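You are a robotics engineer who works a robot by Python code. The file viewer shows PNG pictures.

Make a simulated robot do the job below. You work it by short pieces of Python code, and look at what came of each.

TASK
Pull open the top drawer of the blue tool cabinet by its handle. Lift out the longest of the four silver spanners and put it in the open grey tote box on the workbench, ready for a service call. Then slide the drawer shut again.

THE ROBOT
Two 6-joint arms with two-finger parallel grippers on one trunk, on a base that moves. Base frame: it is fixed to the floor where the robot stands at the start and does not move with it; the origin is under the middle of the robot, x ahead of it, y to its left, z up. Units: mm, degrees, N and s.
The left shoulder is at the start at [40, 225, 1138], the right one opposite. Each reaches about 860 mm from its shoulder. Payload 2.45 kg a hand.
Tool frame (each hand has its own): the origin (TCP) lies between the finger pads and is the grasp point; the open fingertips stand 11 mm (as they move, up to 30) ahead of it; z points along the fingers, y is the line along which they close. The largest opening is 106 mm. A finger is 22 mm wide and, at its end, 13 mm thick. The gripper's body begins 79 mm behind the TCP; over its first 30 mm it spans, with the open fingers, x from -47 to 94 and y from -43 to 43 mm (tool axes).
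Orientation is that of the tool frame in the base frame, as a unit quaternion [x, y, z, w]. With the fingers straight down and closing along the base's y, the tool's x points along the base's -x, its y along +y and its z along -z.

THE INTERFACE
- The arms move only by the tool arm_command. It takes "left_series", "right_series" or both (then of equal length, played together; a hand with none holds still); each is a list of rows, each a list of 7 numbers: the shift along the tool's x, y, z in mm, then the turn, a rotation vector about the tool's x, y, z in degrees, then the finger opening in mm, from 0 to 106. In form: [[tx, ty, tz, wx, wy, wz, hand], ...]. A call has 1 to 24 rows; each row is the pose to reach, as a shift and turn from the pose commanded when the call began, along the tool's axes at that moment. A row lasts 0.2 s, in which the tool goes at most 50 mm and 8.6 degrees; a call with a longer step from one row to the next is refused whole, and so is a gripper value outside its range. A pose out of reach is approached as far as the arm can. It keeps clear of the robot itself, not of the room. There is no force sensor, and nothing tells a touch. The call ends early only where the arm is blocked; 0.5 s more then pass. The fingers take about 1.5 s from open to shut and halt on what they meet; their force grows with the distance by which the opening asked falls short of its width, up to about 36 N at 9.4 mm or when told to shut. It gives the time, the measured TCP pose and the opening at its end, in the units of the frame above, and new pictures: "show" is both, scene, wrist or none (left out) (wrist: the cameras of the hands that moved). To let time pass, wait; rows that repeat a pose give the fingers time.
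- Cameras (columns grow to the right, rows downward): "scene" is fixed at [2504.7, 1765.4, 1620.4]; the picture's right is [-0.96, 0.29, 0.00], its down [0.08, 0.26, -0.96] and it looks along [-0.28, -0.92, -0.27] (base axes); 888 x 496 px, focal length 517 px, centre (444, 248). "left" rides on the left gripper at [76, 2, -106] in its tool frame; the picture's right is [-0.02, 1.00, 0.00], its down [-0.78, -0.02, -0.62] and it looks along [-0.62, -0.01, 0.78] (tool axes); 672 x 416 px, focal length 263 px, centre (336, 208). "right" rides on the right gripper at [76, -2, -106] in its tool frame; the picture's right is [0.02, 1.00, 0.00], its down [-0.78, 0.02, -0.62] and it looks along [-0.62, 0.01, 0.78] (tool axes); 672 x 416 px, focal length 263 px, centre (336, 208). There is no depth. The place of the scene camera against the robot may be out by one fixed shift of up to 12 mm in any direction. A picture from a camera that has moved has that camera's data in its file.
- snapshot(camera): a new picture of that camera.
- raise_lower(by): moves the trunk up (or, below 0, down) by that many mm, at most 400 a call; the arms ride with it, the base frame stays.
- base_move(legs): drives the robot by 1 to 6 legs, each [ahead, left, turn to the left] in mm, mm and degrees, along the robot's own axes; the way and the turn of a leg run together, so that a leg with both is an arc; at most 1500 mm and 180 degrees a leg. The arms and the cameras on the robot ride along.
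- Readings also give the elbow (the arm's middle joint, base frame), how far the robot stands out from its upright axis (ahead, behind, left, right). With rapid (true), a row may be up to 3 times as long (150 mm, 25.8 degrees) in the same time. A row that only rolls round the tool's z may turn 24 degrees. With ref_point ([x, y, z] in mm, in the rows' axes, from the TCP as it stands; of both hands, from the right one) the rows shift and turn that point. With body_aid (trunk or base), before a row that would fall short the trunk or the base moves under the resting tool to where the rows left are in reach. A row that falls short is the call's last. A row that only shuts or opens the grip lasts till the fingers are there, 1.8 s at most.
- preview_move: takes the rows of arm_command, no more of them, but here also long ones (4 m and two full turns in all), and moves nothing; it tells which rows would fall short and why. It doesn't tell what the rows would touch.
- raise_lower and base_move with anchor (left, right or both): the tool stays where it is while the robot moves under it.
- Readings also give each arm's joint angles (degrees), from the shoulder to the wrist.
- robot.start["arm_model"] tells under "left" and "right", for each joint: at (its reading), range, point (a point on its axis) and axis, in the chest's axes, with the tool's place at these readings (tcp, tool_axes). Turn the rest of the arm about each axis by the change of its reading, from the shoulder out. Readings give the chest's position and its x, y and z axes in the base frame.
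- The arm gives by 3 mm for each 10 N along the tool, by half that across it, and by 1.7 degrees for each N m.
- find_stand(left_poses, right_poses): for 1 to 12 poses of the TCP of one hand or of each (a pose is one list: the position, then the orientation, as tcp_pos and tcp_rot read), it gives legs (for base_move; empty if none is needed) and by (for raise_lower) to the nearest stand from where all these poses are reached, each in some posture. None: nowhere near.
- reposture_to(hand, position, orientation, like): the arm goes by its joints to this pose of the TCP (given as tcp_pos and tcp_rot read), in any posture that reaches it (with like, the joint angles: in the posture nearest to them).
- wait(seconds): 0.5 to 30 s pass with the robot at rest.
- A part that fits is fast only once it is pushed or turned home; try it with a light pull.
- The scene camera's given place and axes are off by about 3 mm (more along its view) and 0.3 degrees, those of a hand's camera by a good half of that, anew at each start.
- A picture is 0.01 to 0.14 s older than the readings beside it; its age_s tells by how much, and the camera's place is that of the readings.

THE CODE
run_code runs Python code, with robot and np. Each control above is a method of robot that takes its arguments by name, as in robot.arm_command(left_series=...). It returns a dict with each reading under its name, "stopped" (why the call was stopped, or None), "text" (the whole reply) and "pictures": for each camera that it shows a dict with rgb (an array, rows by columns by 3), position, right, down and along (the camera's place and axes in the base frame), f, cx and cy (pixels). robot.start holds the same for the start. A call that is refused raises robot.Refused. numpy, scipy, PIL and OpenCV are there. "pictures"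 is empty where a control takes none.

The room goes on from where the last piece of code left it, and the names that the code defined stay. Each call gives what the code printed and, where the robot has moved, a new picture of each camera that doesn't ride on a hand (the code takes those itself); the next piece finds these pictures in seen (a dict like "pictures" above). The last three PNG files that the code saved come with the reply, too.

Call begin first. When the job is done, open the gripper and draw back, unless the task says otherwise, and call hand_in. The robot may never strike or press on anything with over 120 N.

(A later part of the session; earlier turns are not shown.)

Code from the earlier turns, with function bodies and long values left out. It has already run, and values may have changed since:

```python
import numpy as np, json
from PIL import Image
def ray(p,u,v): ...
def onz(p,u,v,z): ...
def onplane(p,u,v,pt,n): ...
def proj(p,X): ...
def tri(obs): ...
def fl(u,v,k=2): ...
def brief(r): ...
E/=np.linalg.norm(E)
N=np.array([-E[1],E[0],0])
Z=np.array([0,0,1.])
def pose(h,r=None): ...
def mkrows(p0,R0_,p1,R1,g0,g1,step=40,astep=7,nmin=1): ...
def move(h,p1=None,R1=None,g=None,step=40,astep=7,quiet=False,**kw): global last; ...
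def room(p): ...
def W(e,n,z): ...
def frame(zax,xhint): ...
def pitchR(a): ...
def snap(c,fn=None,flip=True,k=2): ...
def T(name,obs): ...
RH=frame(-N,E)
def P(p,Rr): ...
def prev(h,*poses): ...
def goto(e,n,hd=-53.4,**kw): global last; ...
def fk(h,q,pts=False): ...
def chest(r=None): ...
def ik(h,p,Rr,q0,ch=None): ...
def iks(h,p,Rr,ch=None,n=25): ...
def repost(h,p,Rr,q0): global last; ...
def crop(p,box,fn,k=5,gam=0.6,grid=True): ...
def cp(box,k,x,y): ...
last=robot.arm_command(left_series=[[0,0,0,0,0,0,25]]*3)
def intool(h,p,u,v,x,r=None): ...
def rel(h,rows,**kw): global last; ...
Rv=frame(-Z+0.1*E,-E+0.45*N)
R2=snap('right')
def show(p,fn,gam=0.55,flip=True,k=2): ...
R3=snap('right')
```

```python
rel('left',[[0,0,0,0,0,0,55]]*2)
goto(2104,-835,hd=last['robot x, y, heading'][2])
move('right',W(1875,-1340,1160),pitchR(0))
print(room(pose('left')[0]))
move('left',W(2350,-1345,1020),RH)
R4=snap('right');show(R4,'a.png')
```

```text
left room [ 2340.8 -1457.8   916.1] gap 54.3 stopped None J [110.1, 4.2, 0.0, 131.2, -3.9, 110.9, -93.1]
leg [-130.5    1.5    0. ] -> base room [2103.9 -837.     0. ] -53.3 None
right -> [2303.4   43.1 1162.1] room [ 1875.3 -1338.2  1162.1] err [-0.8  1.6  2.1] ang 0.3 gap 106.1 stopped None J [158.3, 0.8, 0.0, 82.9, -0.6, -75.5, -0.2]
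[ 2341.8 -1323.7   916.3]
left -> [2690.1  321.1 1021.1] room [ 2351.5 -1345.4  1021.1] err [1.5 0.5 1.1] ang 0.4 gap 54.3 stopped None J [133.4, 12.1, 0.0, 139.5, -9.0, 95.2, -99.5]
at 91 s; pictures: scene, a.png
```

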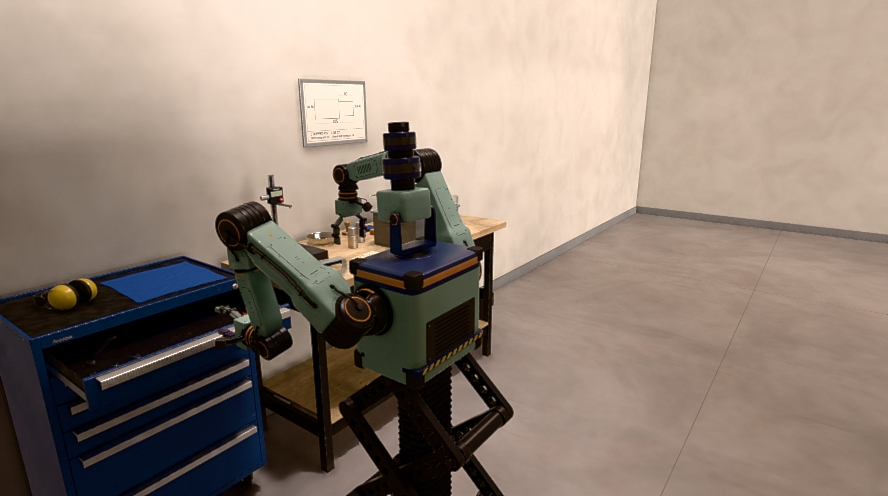

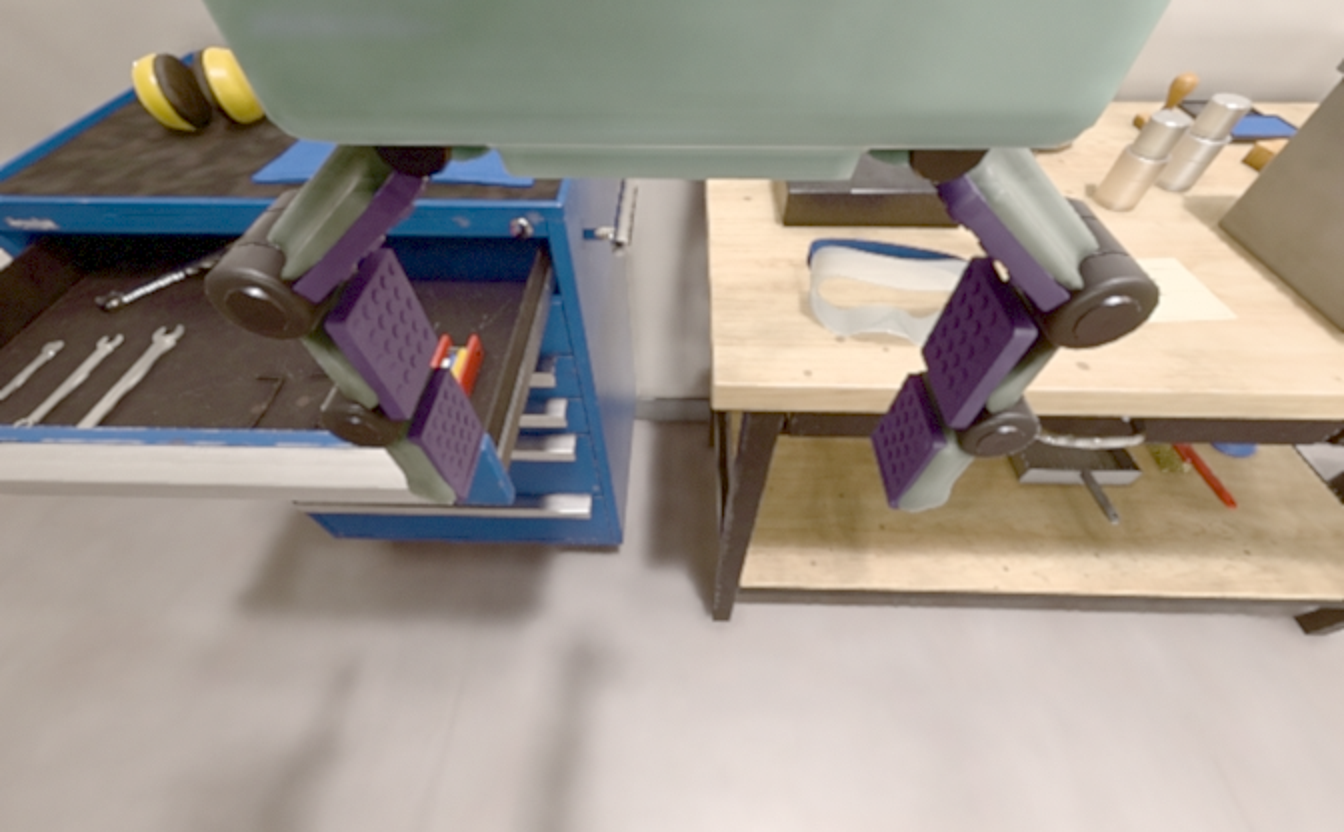

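```python
last=robot.raise_lower(by=80);print(room(pose('left')[0]),last['trunk travel left (down, up)'])
repost('left',W(2345,-1340,1160),pitchR(0),[155,0,0,88,0,-70,0])
goto(2260,-1090)
move('left',W(2490,-1600,1100),pitchR(-20),g=106)
L9=snap('left');show(L9,'a.png')
```

```text
[ 2352.  -1345.7  1097.9] [-330.0, 175.0]
ik [154.2   2.4   0.   91.5  -2.4 -62.6  -0. ] 5.760022296982875e-13
[ 2345.5 -1341.3  1159.5] [ 1.2 -0.8 -0.5] None [154.1, 2.6, 0.0, 91.7, -2.5, -62.2, -0.1]
leg [253.6 155.6  -0.1] -> base room [ 2261.4 -1090.9     0. ] -53.5 None
left -> [2952.3  197.1 1099.6] room [ 2488.1 -1601.3  1099.6] err [-0.7 -2.1 -0.4] ang 0.2 gap 106.0 stopped None J [134.8, 0.2, 0.0, 73.0, -0.4, -81.8, -0.2]
at 105 s; pictures: scene, a.png
```

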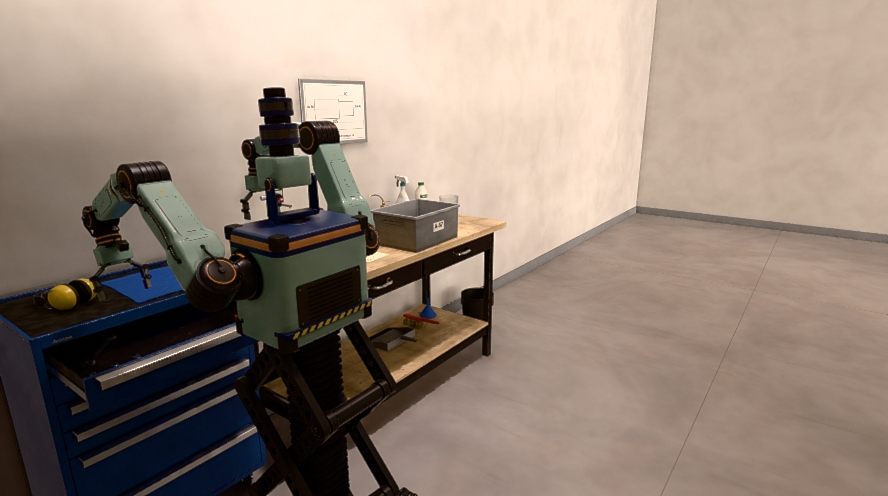

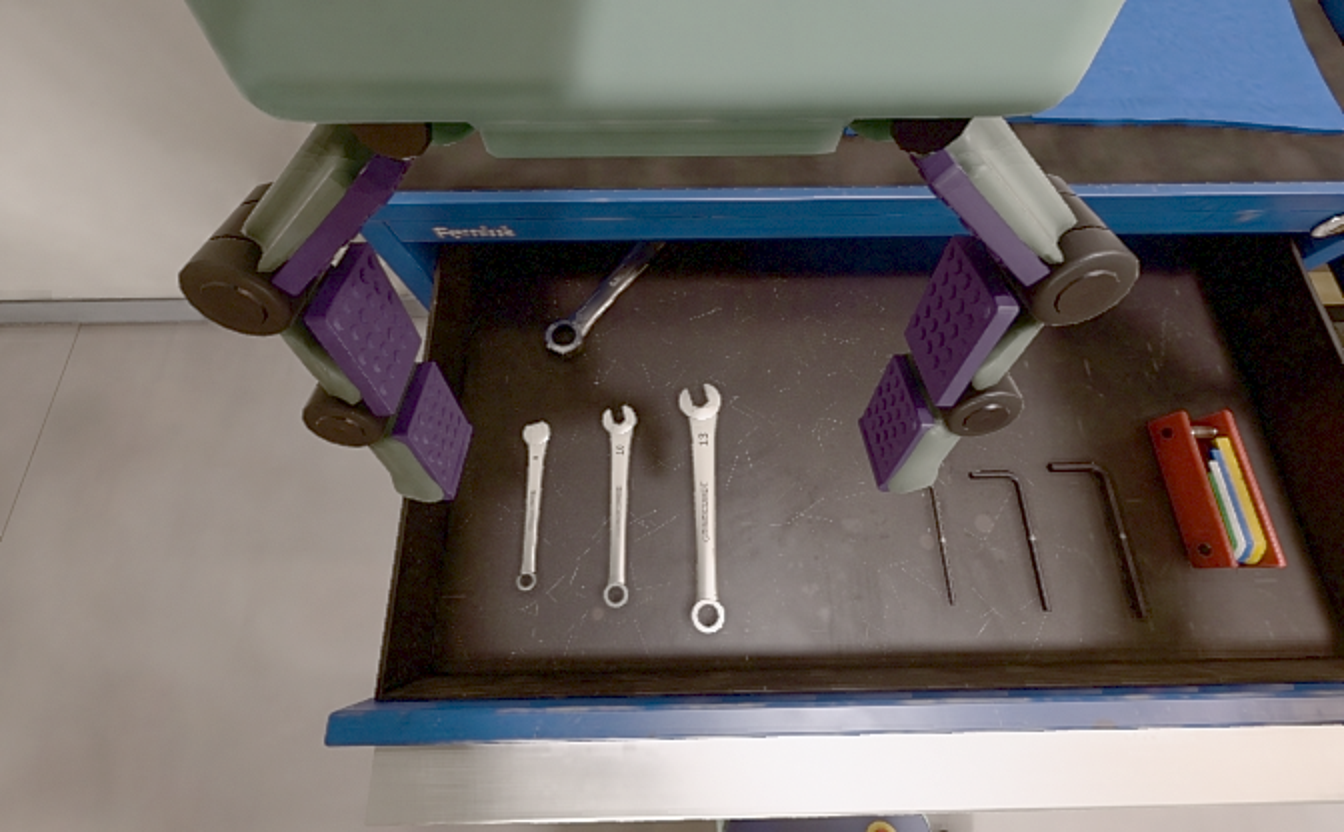

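```python
move('left',W(2490,-1600,1010),pitchR(0))
L10=snap('left');show(L10,'a.png',gam=0.45)
crop(L9,(280,80,440,320),'b.png',k=5,gam=0.5)
```

```text
left -> [2952.8  197.8 1010.1] room [ 2489.  -1601.   1010.1] err [-0.2 -1.4  0.1] ang 0.5 gap 106.0 stopped None J [138.9, 0.7, 0.0, 97.4, -0.7, -41.8, 0.2]
at 107 s; pictures: scene, a.png, b.png
```

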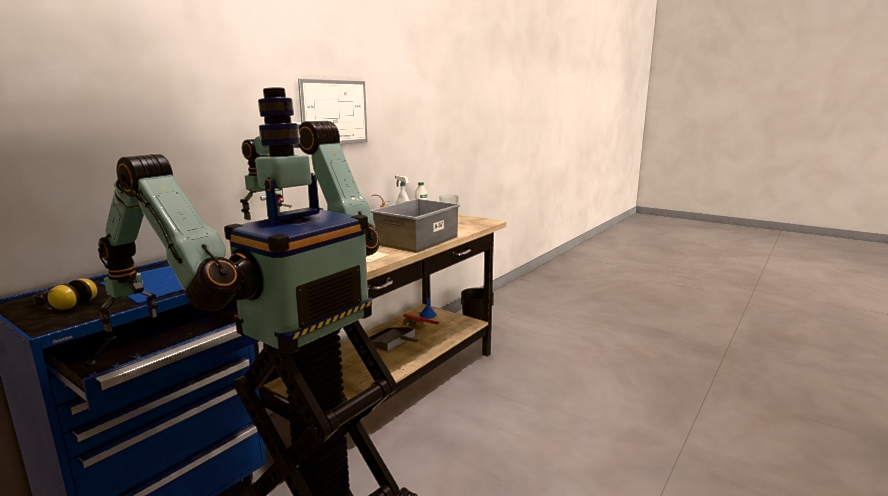

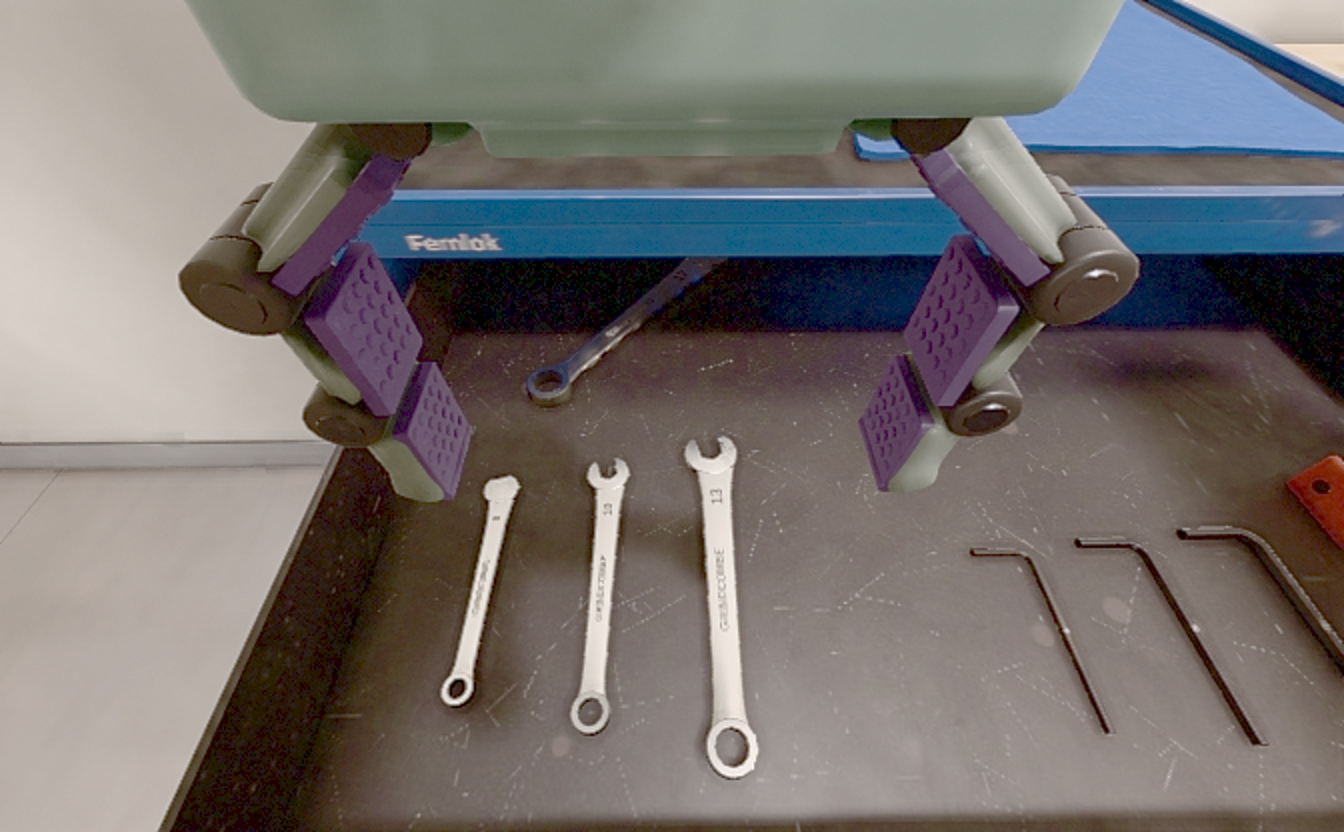

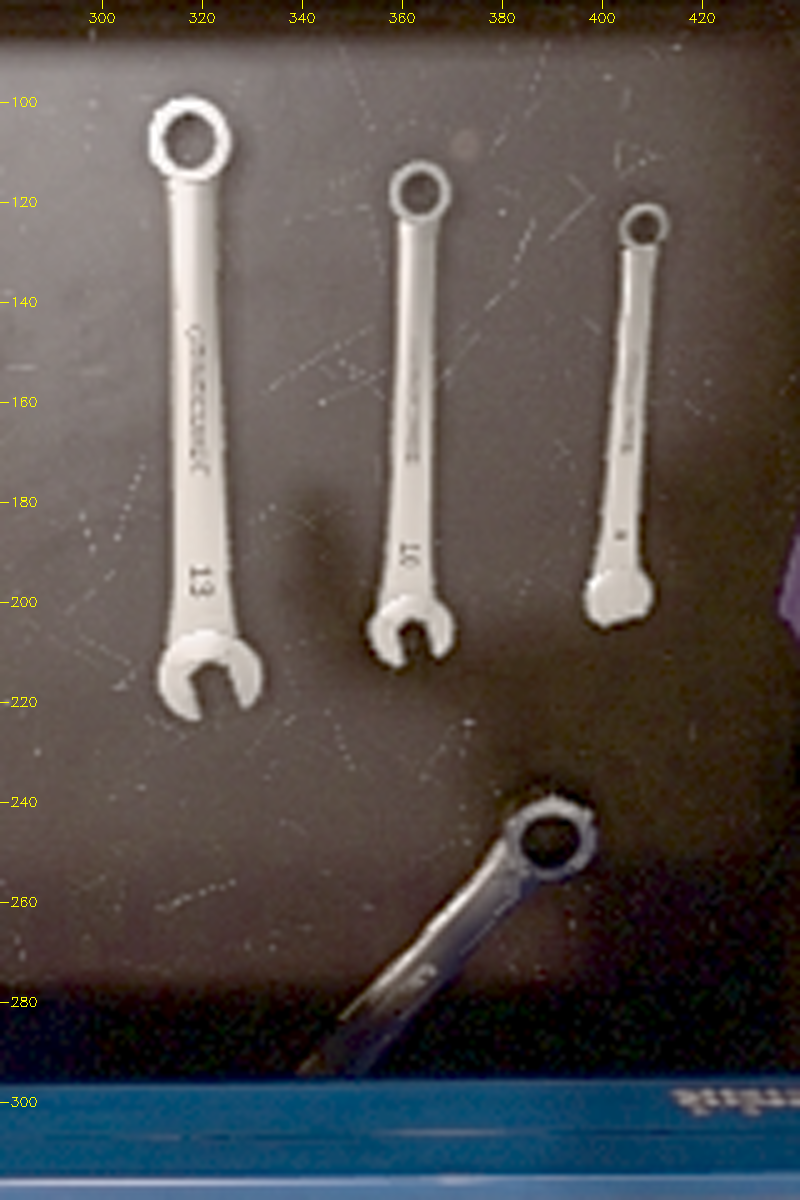

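```python
b=(280,80,440,320)
T('13 ring',[(L9,*cp(b,5,190,140)),(L10,*fl(732,747))])
T('13 open',[(L9,*cp(b,5,211,662)),(L10,*fl(711,459))])
T('10 ring',[(L9,*cp(b,5,420,191)),(L10,*fl(590,711))])
T('8 ring',[(L9,*cp(b,5,644,227)),(L10,*fl(457,689))])
T('17 ring',[(L9,*cp(b,5,550,840)),(L10,*fl(548,382)),(R4,*fl(108,301))])
T('17 ring',[(L9,*cp(b,5,550,840)),(L10,*fl(548,382))])
T('spot',[(L9,*fl(984,524)),(L10,*fl(1115,609))])
T('spot2',[(L9,*cp(b,5,466,145)),(L10,*fl(561,745))])
for z in (855,860):
    print(z,'17 far L10',room(onz(L10,*fl(705,262),z)),'L9',room(onz(L9,*fl(652,243),z)),'R4',room(onz(R4,*fl(215,262),z)),'R3',room(onz(R3,*fl(553,260),z)),'R3 ring',room(onz(R3,*fl(440,273),z)))
    print('blue edge',room(onz(L10,*fl(750,330),z)),room(onz(L9,*fl(750,275),z)))
crop(L10,(270,190,450,300),'a.png',k=7,gam=0.4)
```

```text
13 ring room [ 2465.4 -1551.2   862.2] res [array([1.1, 0.2]), array([-1.7, -0.3])]
13 open room [ 2464.8 -1695.1   857.9] res [array([0.8, 0.1]), array([-0.9, -0. ])]
10 ring room [ 2523.7 -1564.5   869.9] res [array([ 0.8, -0.2]), array([-1.3,  0.3])]
8 ring room [ 2581.9 -1574.4   866.4] res [array([ 0.5, -0.3]), array([-0.9,  0.5])]
17 ring room [ 2566.9 -1751.    861.4] res [array([ 1. , -1.5]), array([-0.4, -1.7]), array([-0.7,  1.7])]
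17 ring room [ 2566.2 -1752.3   863.3] res [array([ 0.7, -0.1]), array([-0.8,  0.1])]
spot room [ 2265.6 -1608.3   846.4] res [array([0.9, 0.7]), array([-1.6, -0.8])]
spot2 room [ 2535.7 -1553.5   863.3] res [array([ 0.6, -0.2]), array([-0.9,  0.4])]
855 17 far L10 [ 2458.3 -1889.7   855. ] L9 [ 2497.8 -1841.5   855. ] R4 [ 2488.4 -1832.6   855. ] R3 [ 2470.4 -1857.3   855. ] R3 ring [ 2571.9 -1752.6   855. ]
blue edge [ 2430.4 -1808.    855. ] [ 2418.4 -1809.2   855. ]
860 17 far L10 [ 2459.  -1882.6   860. ] L9 [ 2497.7 -1837.8   860. ] R4 [ 2481.  -1825.7   860. ] R3 [ 2463.9 -1852.4   860. ] R3 ring [ 2564.1 -1749.    860. ]
blue edge [ 2431.6 -1802.5   860. ] [ 2419.4 -1805.9   860. ]
at 107 s; pictures: a.png
```

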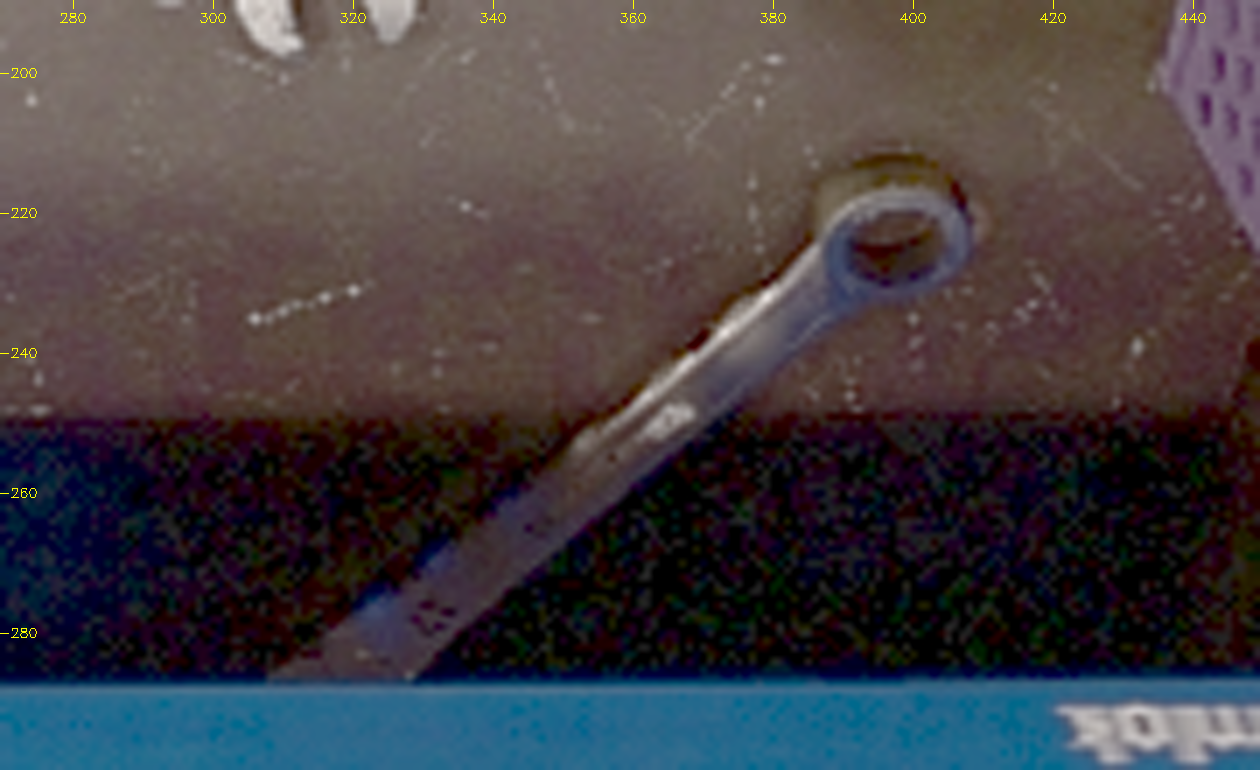

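```python
move('left',W(2490,-1600,1120),pitchR(0))
goto(2110,-740)
print(room(pose('left')[0]))
repost('left',W(2345,-1310,1080),RH,[130,5,0,130,-5,90,-92])
last=robot.raise_lower(by=-80)
move('left',W(2343,-1400,917),RH,g=50)
L11=snap('left');crop(L11,(200,80,480,340),'a.png',k=4)
```

```text
left -> [2951.9  199.6 1119.1] room [ 2489.3 -1599.   1119.1] err [-1.1  0.4 -0.9] ang 0.3 gap 106.0 stopped None J [150.8, 0.4, 0.0, 94.4, -0.4, -56.2, -0.4]
leg [-351.  -152.1    0.1] -> base room [2113.5 -745.9    0. ] -53.4 None
[ 2337.7 -1244.9  1119.7]
ik [128.2   3.2   0.  126.7  -2.7  88.4 -92. ] 3.991694916364949e-13
[ 2344.7 -1308.4  1080.1] [-1.3  1.1  0.1] None [128.2, 3.6, 0.0, 126.9, -3.0, 88.8, -92.0]
left -> [2715.5  270.8  913.5] room [ 2341.9 -1401.    913.5] err [-0.3 -1.4 -3.5] ang 0.1 gap 49.9 stopped None J [109.6, 1.6, 0.0, 99.3, -1.7, 79.6, -90.5]
at 122 s; pictures: scene, a.png
```

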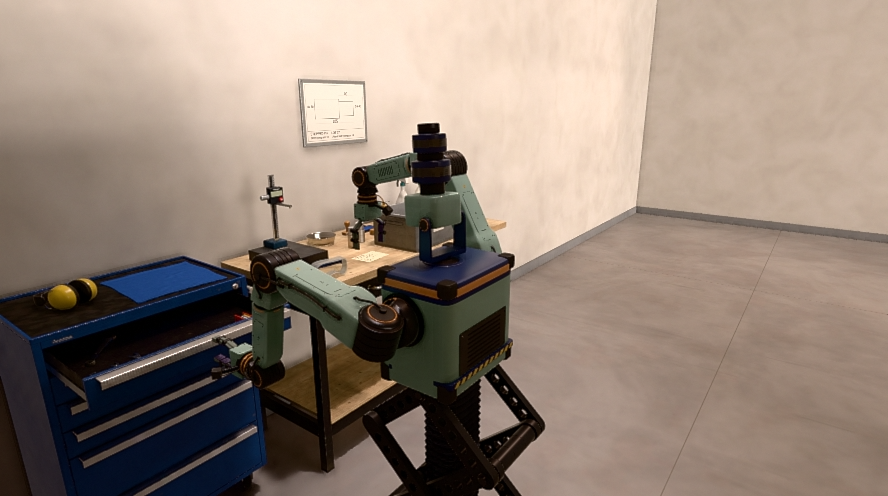

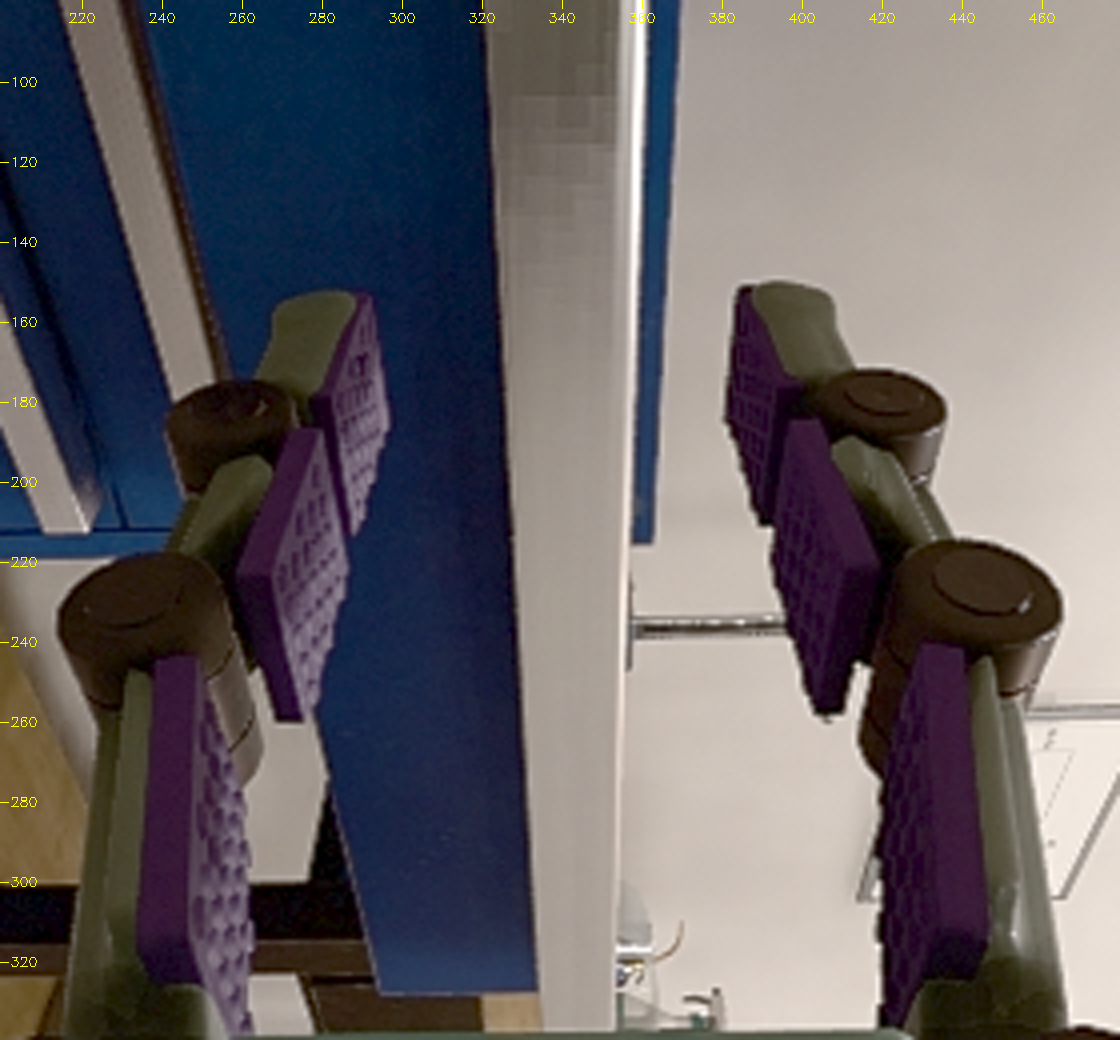

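```python
move('left',W(2343,-1430,917),RH,step=15)
move('left',W(2343,-1458.5,917),RH,step=10)
rel('left',[[0,0,0,0,0,0,0]]*3)
L12=snap('left');crop(L12,(200,80,480,340),'a.png',k=3)
n0=room(pose('left')[0])[1];cmd=0
for i in range(11):
    rel('left',[[0,0,-5,0,0,0,0],[0,0,-10,0,0,0,0]]);cmd+=10
    lag=cmd-(room(pose('left')[0])[1]-n0);print('   lag %.1f'%lag)
    if lag>4.5 or last['stopped'] or last['left_finger_gap']<20: break
L13=snap('left');crop(L13,(200,80,480,340),'b.png',k=3)
```

```text
left -> [2735.3  248.4  916.9] room [ 2344.5 -1430.8   916.9] err [ 1.6  0.3 -0.1] ang 0.5 gap 49.9 stopped None J [108.6, 1.6, 0.0, 93.1, -1.8, 74.4, -90.3]
left -> [2750.8  226.3  916.7] room [ 2343.7 -1457.7   916.7] err [ 0.1  1.1 -0.3] ang 0.2 gap 49.9 stopped None J [106.5, 1.2, 0.0, 86.2, -1.4, 69.8, -89.7]
left room [ 2342.5 -1456.7   915.6] gap 23.3 stopped None J [106.2, 1.1, 0.0, 86.0, -1.4, 70.3, -89.8]
left room [ 2342.8 -1447.4   916. ] gap 23.3 stopped None J [107.0, 1.2, 0.0, 88.5, -1.4, 71.8, -89.9]
   lag 0.7
left room [ 2342.3 -1437.4   916.4] gap 23.3 stopped None J [107.7, 1.3, 0.0, 91.0, -1.5, 73.8, -90.0]
   lag 0.7
left room [ 2342.2 -1427.9   916.1] gap 23.3 stopped None J [108.4, 1.3, 0.0, 93.5, -1.6, 75.7, -90.0]
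   lag 1.2
left room [ 2343.5 -1418.7   916.2] gap 23.3 stopped None J [108.8, 1.4, 0.0, 95.7, -1.7, 77.5, -90.1]
   lag 2.0
left room [ 2343.3 -1408.    916.5] gap 23.3 stopped None J [109.3, 1.5, 0.0, 98.0, -1.8, 79.4, -90.2]
   lag 1.3
left room [ 2344.  -1399.    916.7] gap 23.3 stopped None J [109.8, 1.7, 0.0, 100.1, -1.9, 81.2, -90.2]
   lag 2.3
left room [ 2343.3 -1387.4   914.6] gap 23.3 stopped None J [110.2, 1.8, 0.0, 102.5, -2.1, 83.2, -90.3]
   lag 0.7
left room [ 2343.  -1378.5   916.2] gap 23.3 stopped None J [110.5, 1.8, 0.0, 104.3, -2.1, 84.8, -90.4]
   lag 1.8
left room [ 2343.9 -1370.4   915.8] gap 23.3 stopped None J [110.9, 1.8, 0.0, 106.3, -2.1, 86.4, -90.5]
   lag 3.7
left room [ 2343.9 -1370.4   915.8] gap 23.3 stopped None J [111.2, 1.8, 0.0, 106.9, -2.0, 87.0, -90.5]
   lag 13.7
at 134 s; pictures: scene, a.png, b.png
```

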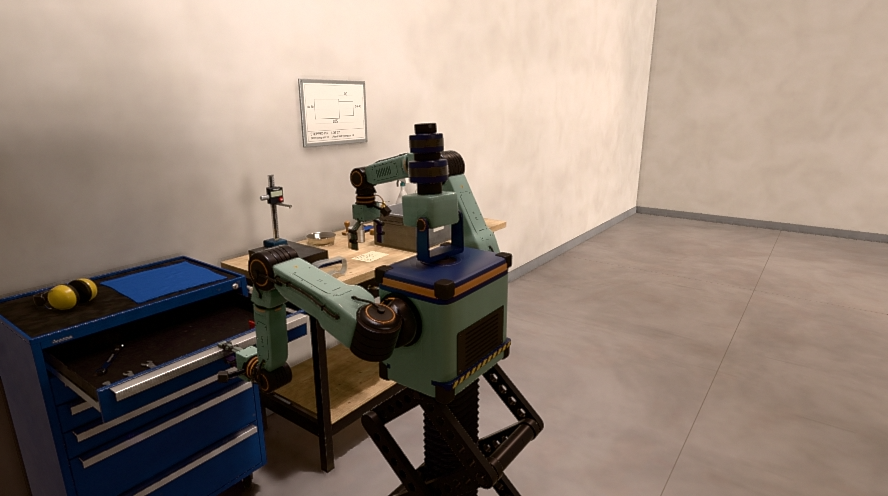

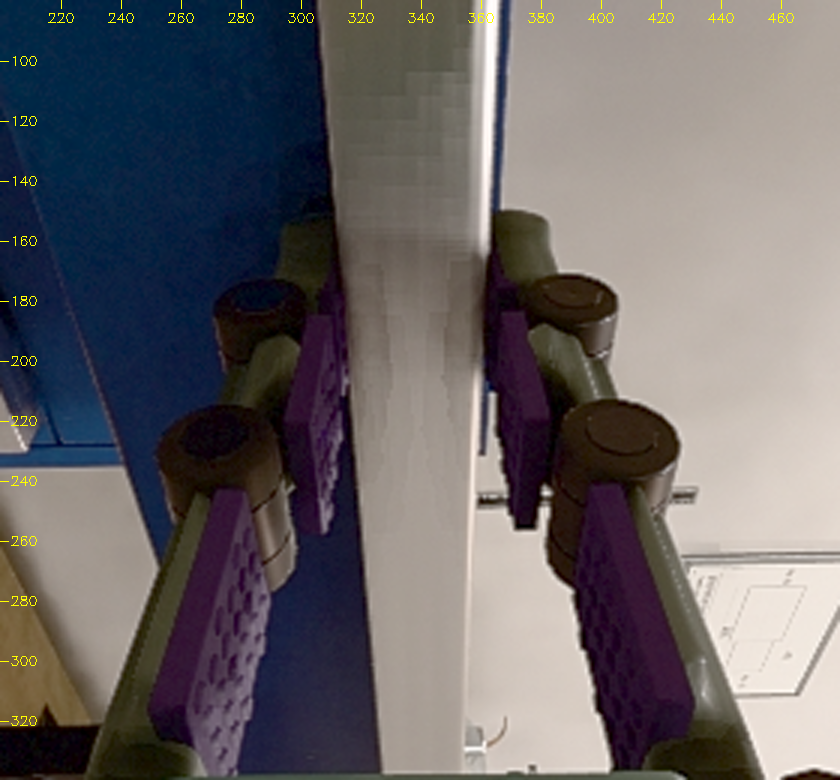

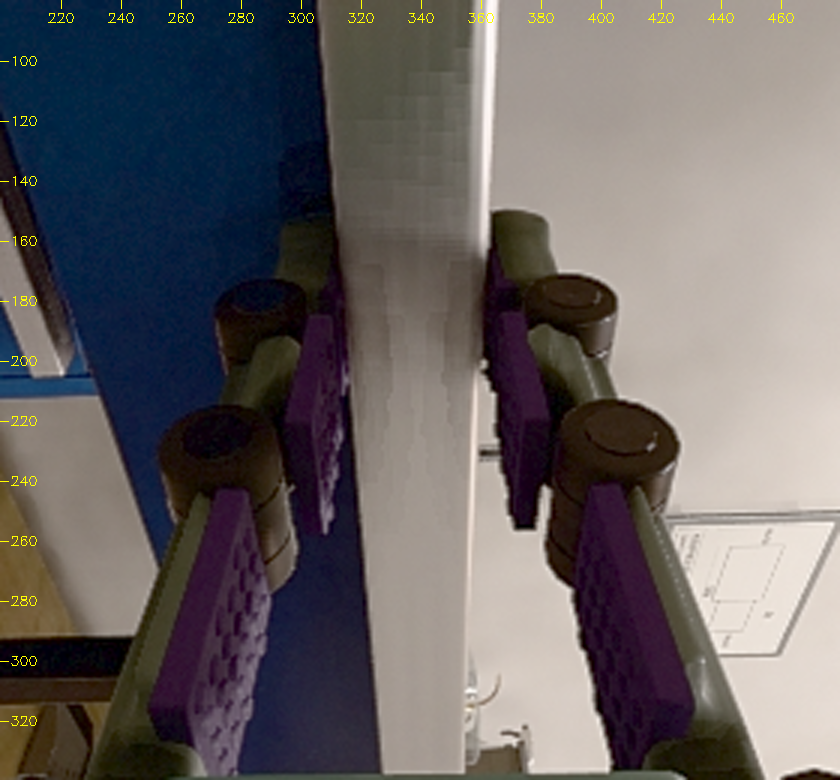

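```python
rel('left',[[0,0,6,0,0,0,0],[0,0,12,0,0,0,0]])
rel('left',[[0,0,0,0,0,0,55]]*2)
move('left',W(2345,-1280,917),RH,step=25)
goto(2113,-680)
last=robot.raise_lower(by=80)
move('left',W(2345,-1220,1100),RH)
repost('left',W(2345,-1200,1160),pitchR(0),[155,0,0,88,0,-70,0])
goto(2260,-1100)
move('left',W(2490,-1650,1040),pitchR(0),g=106)
L14=snap('left');show(L14,'a.png',gam=0.5)
```

```text
left room [ 2344.  -1370.4   915.8] gap 23.3 stopped None J [110.8, 1.7, 0.0, 106.0, -1.9, 86.1, -90.5]
left room [ 2343.4 -1368.7   919.3] gap 55.0 stopped None J [111.5, 1.8, 0.0, 106.8, -2.0, 85.7, -90.2]
left -> [2646.1  369.3  914.6] room [ 2344.9 -1280.5   914.6] err [ 0.2 -0.5 -2.4] ang 0.5 gap 55.0 stopped None J [111.8, 2.8, 0.0, 123.0, -2.4, 101.1, -91.6]
leg [-65.7  -0.4   0. ] -> base room [2109.  -676.2    0. ] -53.3 None
left -> [2609.6  417.4 1099.8] room [ 2344.2 -1220.1  1099.8] err [-0.5 -0.6 -0.2] ang 0.3 gap 55.0 stopped None J [133.0, 4.4, 0.0, 133.5, -3.5, 90.2, -93.1]
ik [150.7   1.6   0.   86.2  -1.5 -64.4  -0.2] 2.2872770609069696e-13
[ 2344.8 -1200.8  1159.8] [ 0.3 -0.8 -0.2] None [150.5, 1.4, 0.0, 86.0, -1.5, -64.3, -0.3]
leg [424.3 150.2  -0.1] -> base room [ 2260.4 -1109.7     0. ] -53.4 None
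left -> [2983.3  158.3 1040.9] room [ 2489.9 -1650.9  1040.9] err [ 0.5 -0.8  0.9] ang 0.3 gap 105.9 stopped None J [137.8, 0.8, 0.0, 88.3, -0.7, -49.6, -0.4]
at 156 s; pictures: scene, a.png
```

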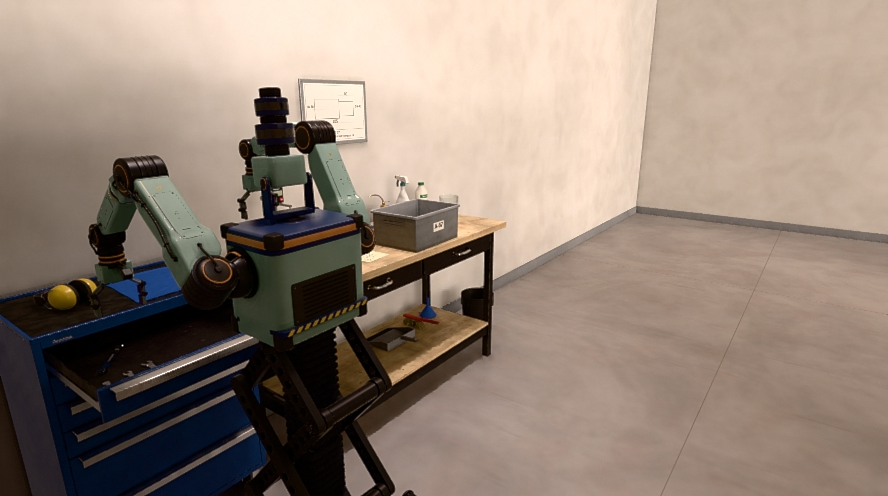

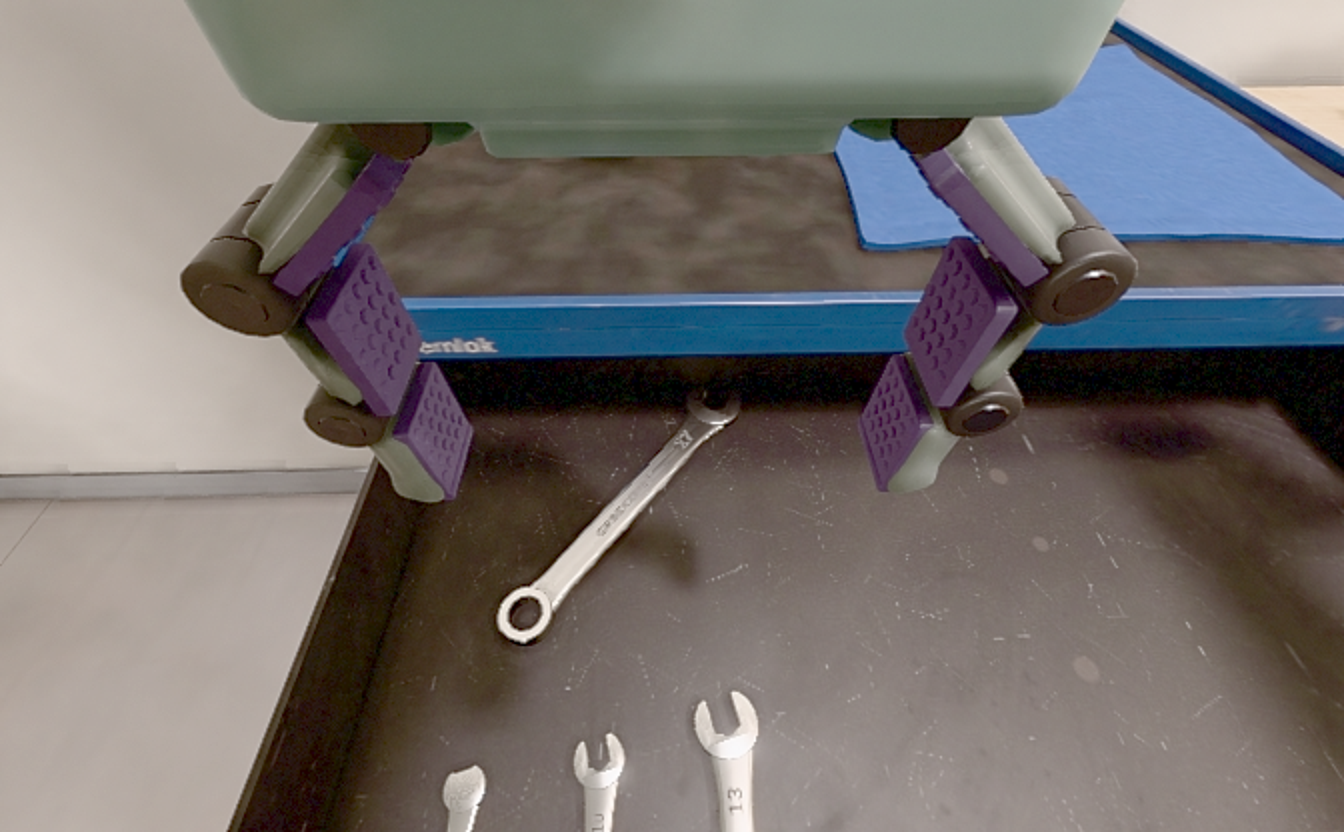

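```python
d=-0.62*E-0.785*N;d/=np.linalg.norm(d)
RG=frame(-Z,-d)
move('left',W(2400,-1640,1010),pitchR(0))
L15=snap('left');show(L15,'a.png',gam=0.5)
move('left',W(2560,-1670,980),RG)
L16=snap('left');show(L16,'b.png',gam=0.5)
```

```text
left -> [2907.1  114.6 1008.9] room [ 2402.7 -1640.6  1008.9] err [ 2.5  1.1 -1.1] ang 0.3 gap 105.9 stopped None J [136.0, -13.7, 0.0, 89.9, 13.6, -46.0, 0.4]
left -> [3048.9  182.   979. ] room [ 2556.7 -1671.    979. ] err [-2.1 -2.7 -1. ] ang 0.5 gap 105.9 stopped None J [128.1, 10.4, 0.0, 81.4, -8.4, -46.5, -40.8]
at 159 s; pictures: scene, a.png, b.png
```

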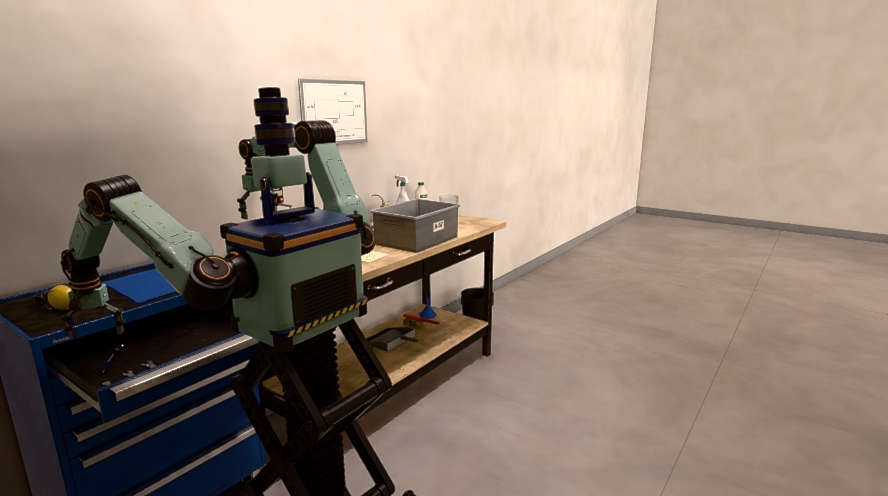

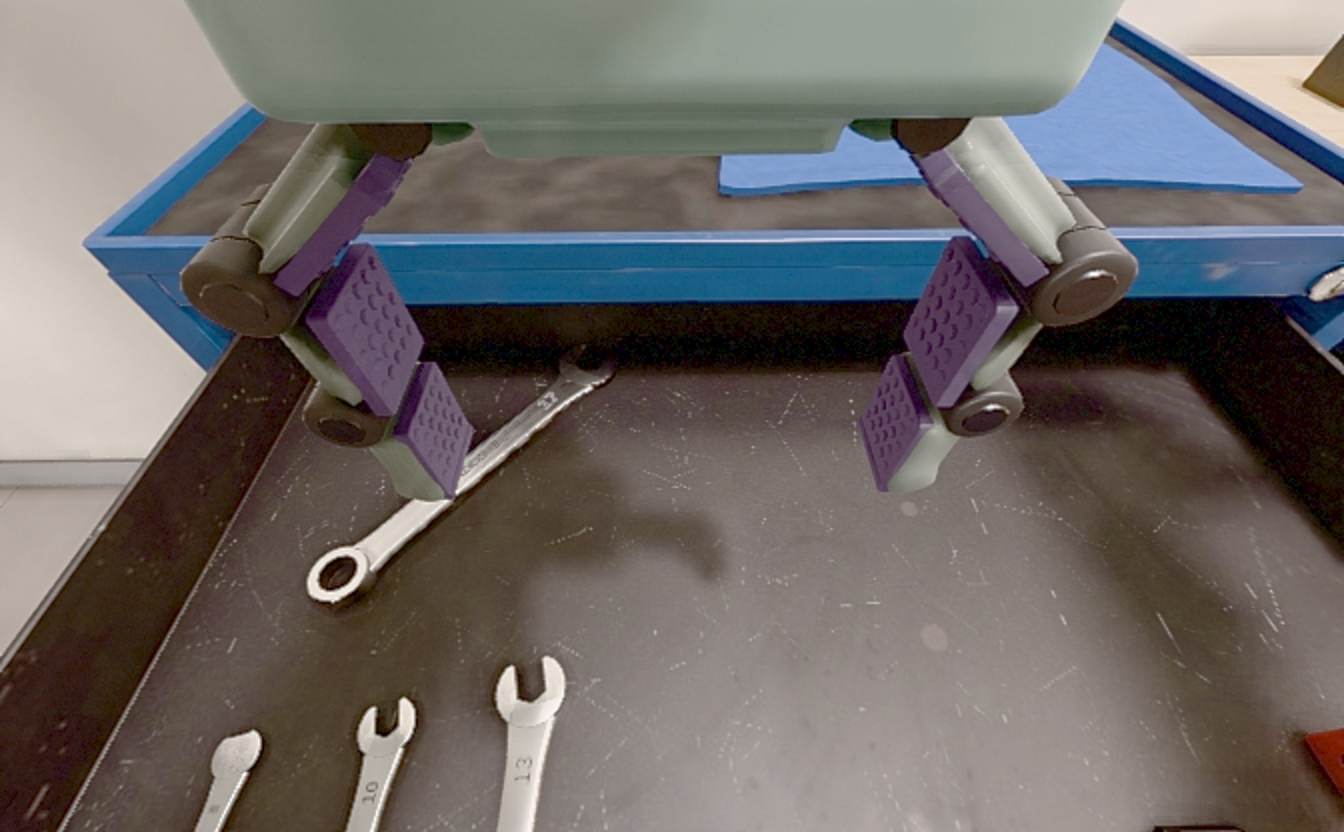

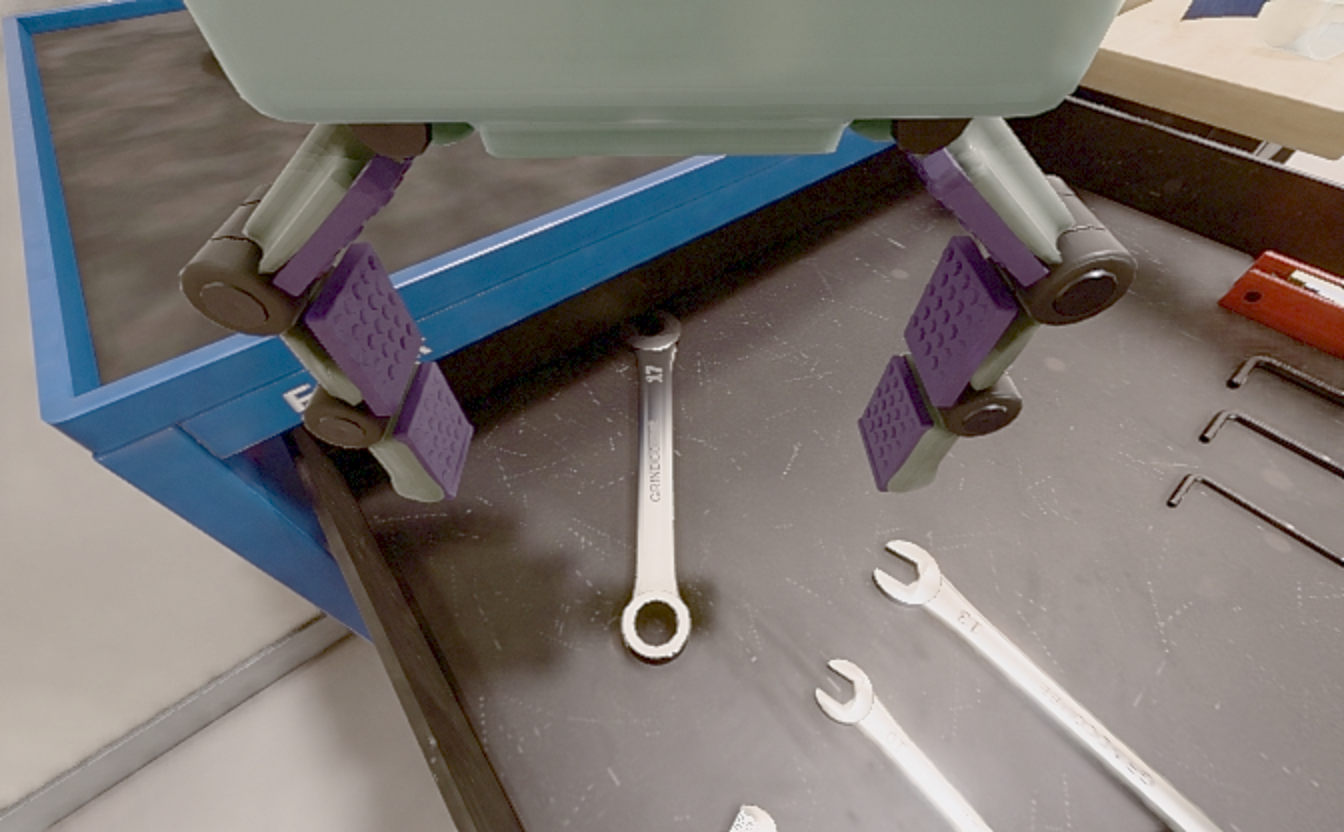

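```python
ring=T('17 ring',[(L14,*fl(524,613)),(L15,*fl(337,574)),(L16,*fl(656,624))])
lab=T('17 label',[(L14,*fl(683,440)),(L15,*fl(546,402)),(L16,*fl(654,374))])
thr=T('17 throat',[(L14,*fl(713,409)),(L15,*fl(587,371)),(L16,*fl(652,334))])
T('text start',[(L14,*fl(600,534)),(L16,*fl(656,501))])
T('13 throat',[(L14,*fl(727,734)),(L15,*fl(531,700)),(L16,*fl(915,578))])
T('spot',[(L14,*fl(1086,669)),(L15,*fl(934,638))])
T('spot',[(L14,*fl(1041,544)),(L15,*fl(909,509)),(L16,*fl(900,273))])
T('scratch',[(L14,*fl(727,572)),(L15,*fl(546,541)),(L16,*fl(795,460))])
T('cab corner',[(L15,*fl(83,243)),(L16,*fl(44,420))])
print('ring-throat',np.linalg.norm(ring-thr))
for P_,pts in ((L16,[(656,660),(650,312)]),(L14,[(511,638),(722,385)])):
    a,b_=[onz(P_,*fl(*q),860) for q in pts];print('len',np.linalg.norm(a-b_),room(a),room(b_))
a,b_=[onz(L10,*fl(*q),858) for q in [(733,779),(711,435)]];print('13 len',np.linalg.norm(a-b_))
crop(L16,(290,70,400,280),'a.png',k=6,gam=0.6);crop(L15,(340,90,540,260),'b.png',k=6,gam=0.6)
```

```text
17 ring room [ 2567.6 -1667.7   860.6] res [array([0.1, 0.1]), array([-0.2,  0.2]), array([-0.3, -0.4])]
17 label room [ 2479.1 -1780.1   858.3] res [array([0.5, 0.1]), array([-0.4,  0.5]), array([-0.5, -0.5])]
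17 throat room [ 2456.3 -1810.6   854.1] res [array([0.4, 0.6]), array([-0.2,  0.4]), array([-0.7, -0.9])]
text start room [ 2530.3 -1714.6   856.4] res [array([-0. ,  0.4]), array([-0.3, -0.5])]
13 throat room [ 2464.4 -1610.8   854.8] res [array([0.1, 0.7]), array([-0. , -0.3]), array([-0.4, -0.4])]
spot room [ 2278.4 -1634.    854.1] res [array([0. , 0.2]), array([ 0. , -0.3])]
spot room [ 2255.  -1729.6   831.3] res [array([ 8.2, 12.6]), array([ 1.1, 10.9]), array([-15.7, -12.9])]
scratch room [ 2462.6 -1684.2   864.5] res [array([ 3.9, -1.4]), array([-3. ,  2.4]), array([-2.1,  0.2])]
cab corner room [ 2683.6 -1792.1   968. ] res [array([0.4, 1.2]), array([-1.6, -1.6])]
ring-throat 181.20986472269757
len 210.68074336189477 [ 2576.2 -1657.4   860. ] [ 2447.9 -1824.5   860. ]
len 211.83277124628214 [ 2572.5 -1655.2   860. ] [ 2448.3 -1826.8   860. ]
13 len 171.4119435903862
at 159 s; pictures: a.png, b.png
```

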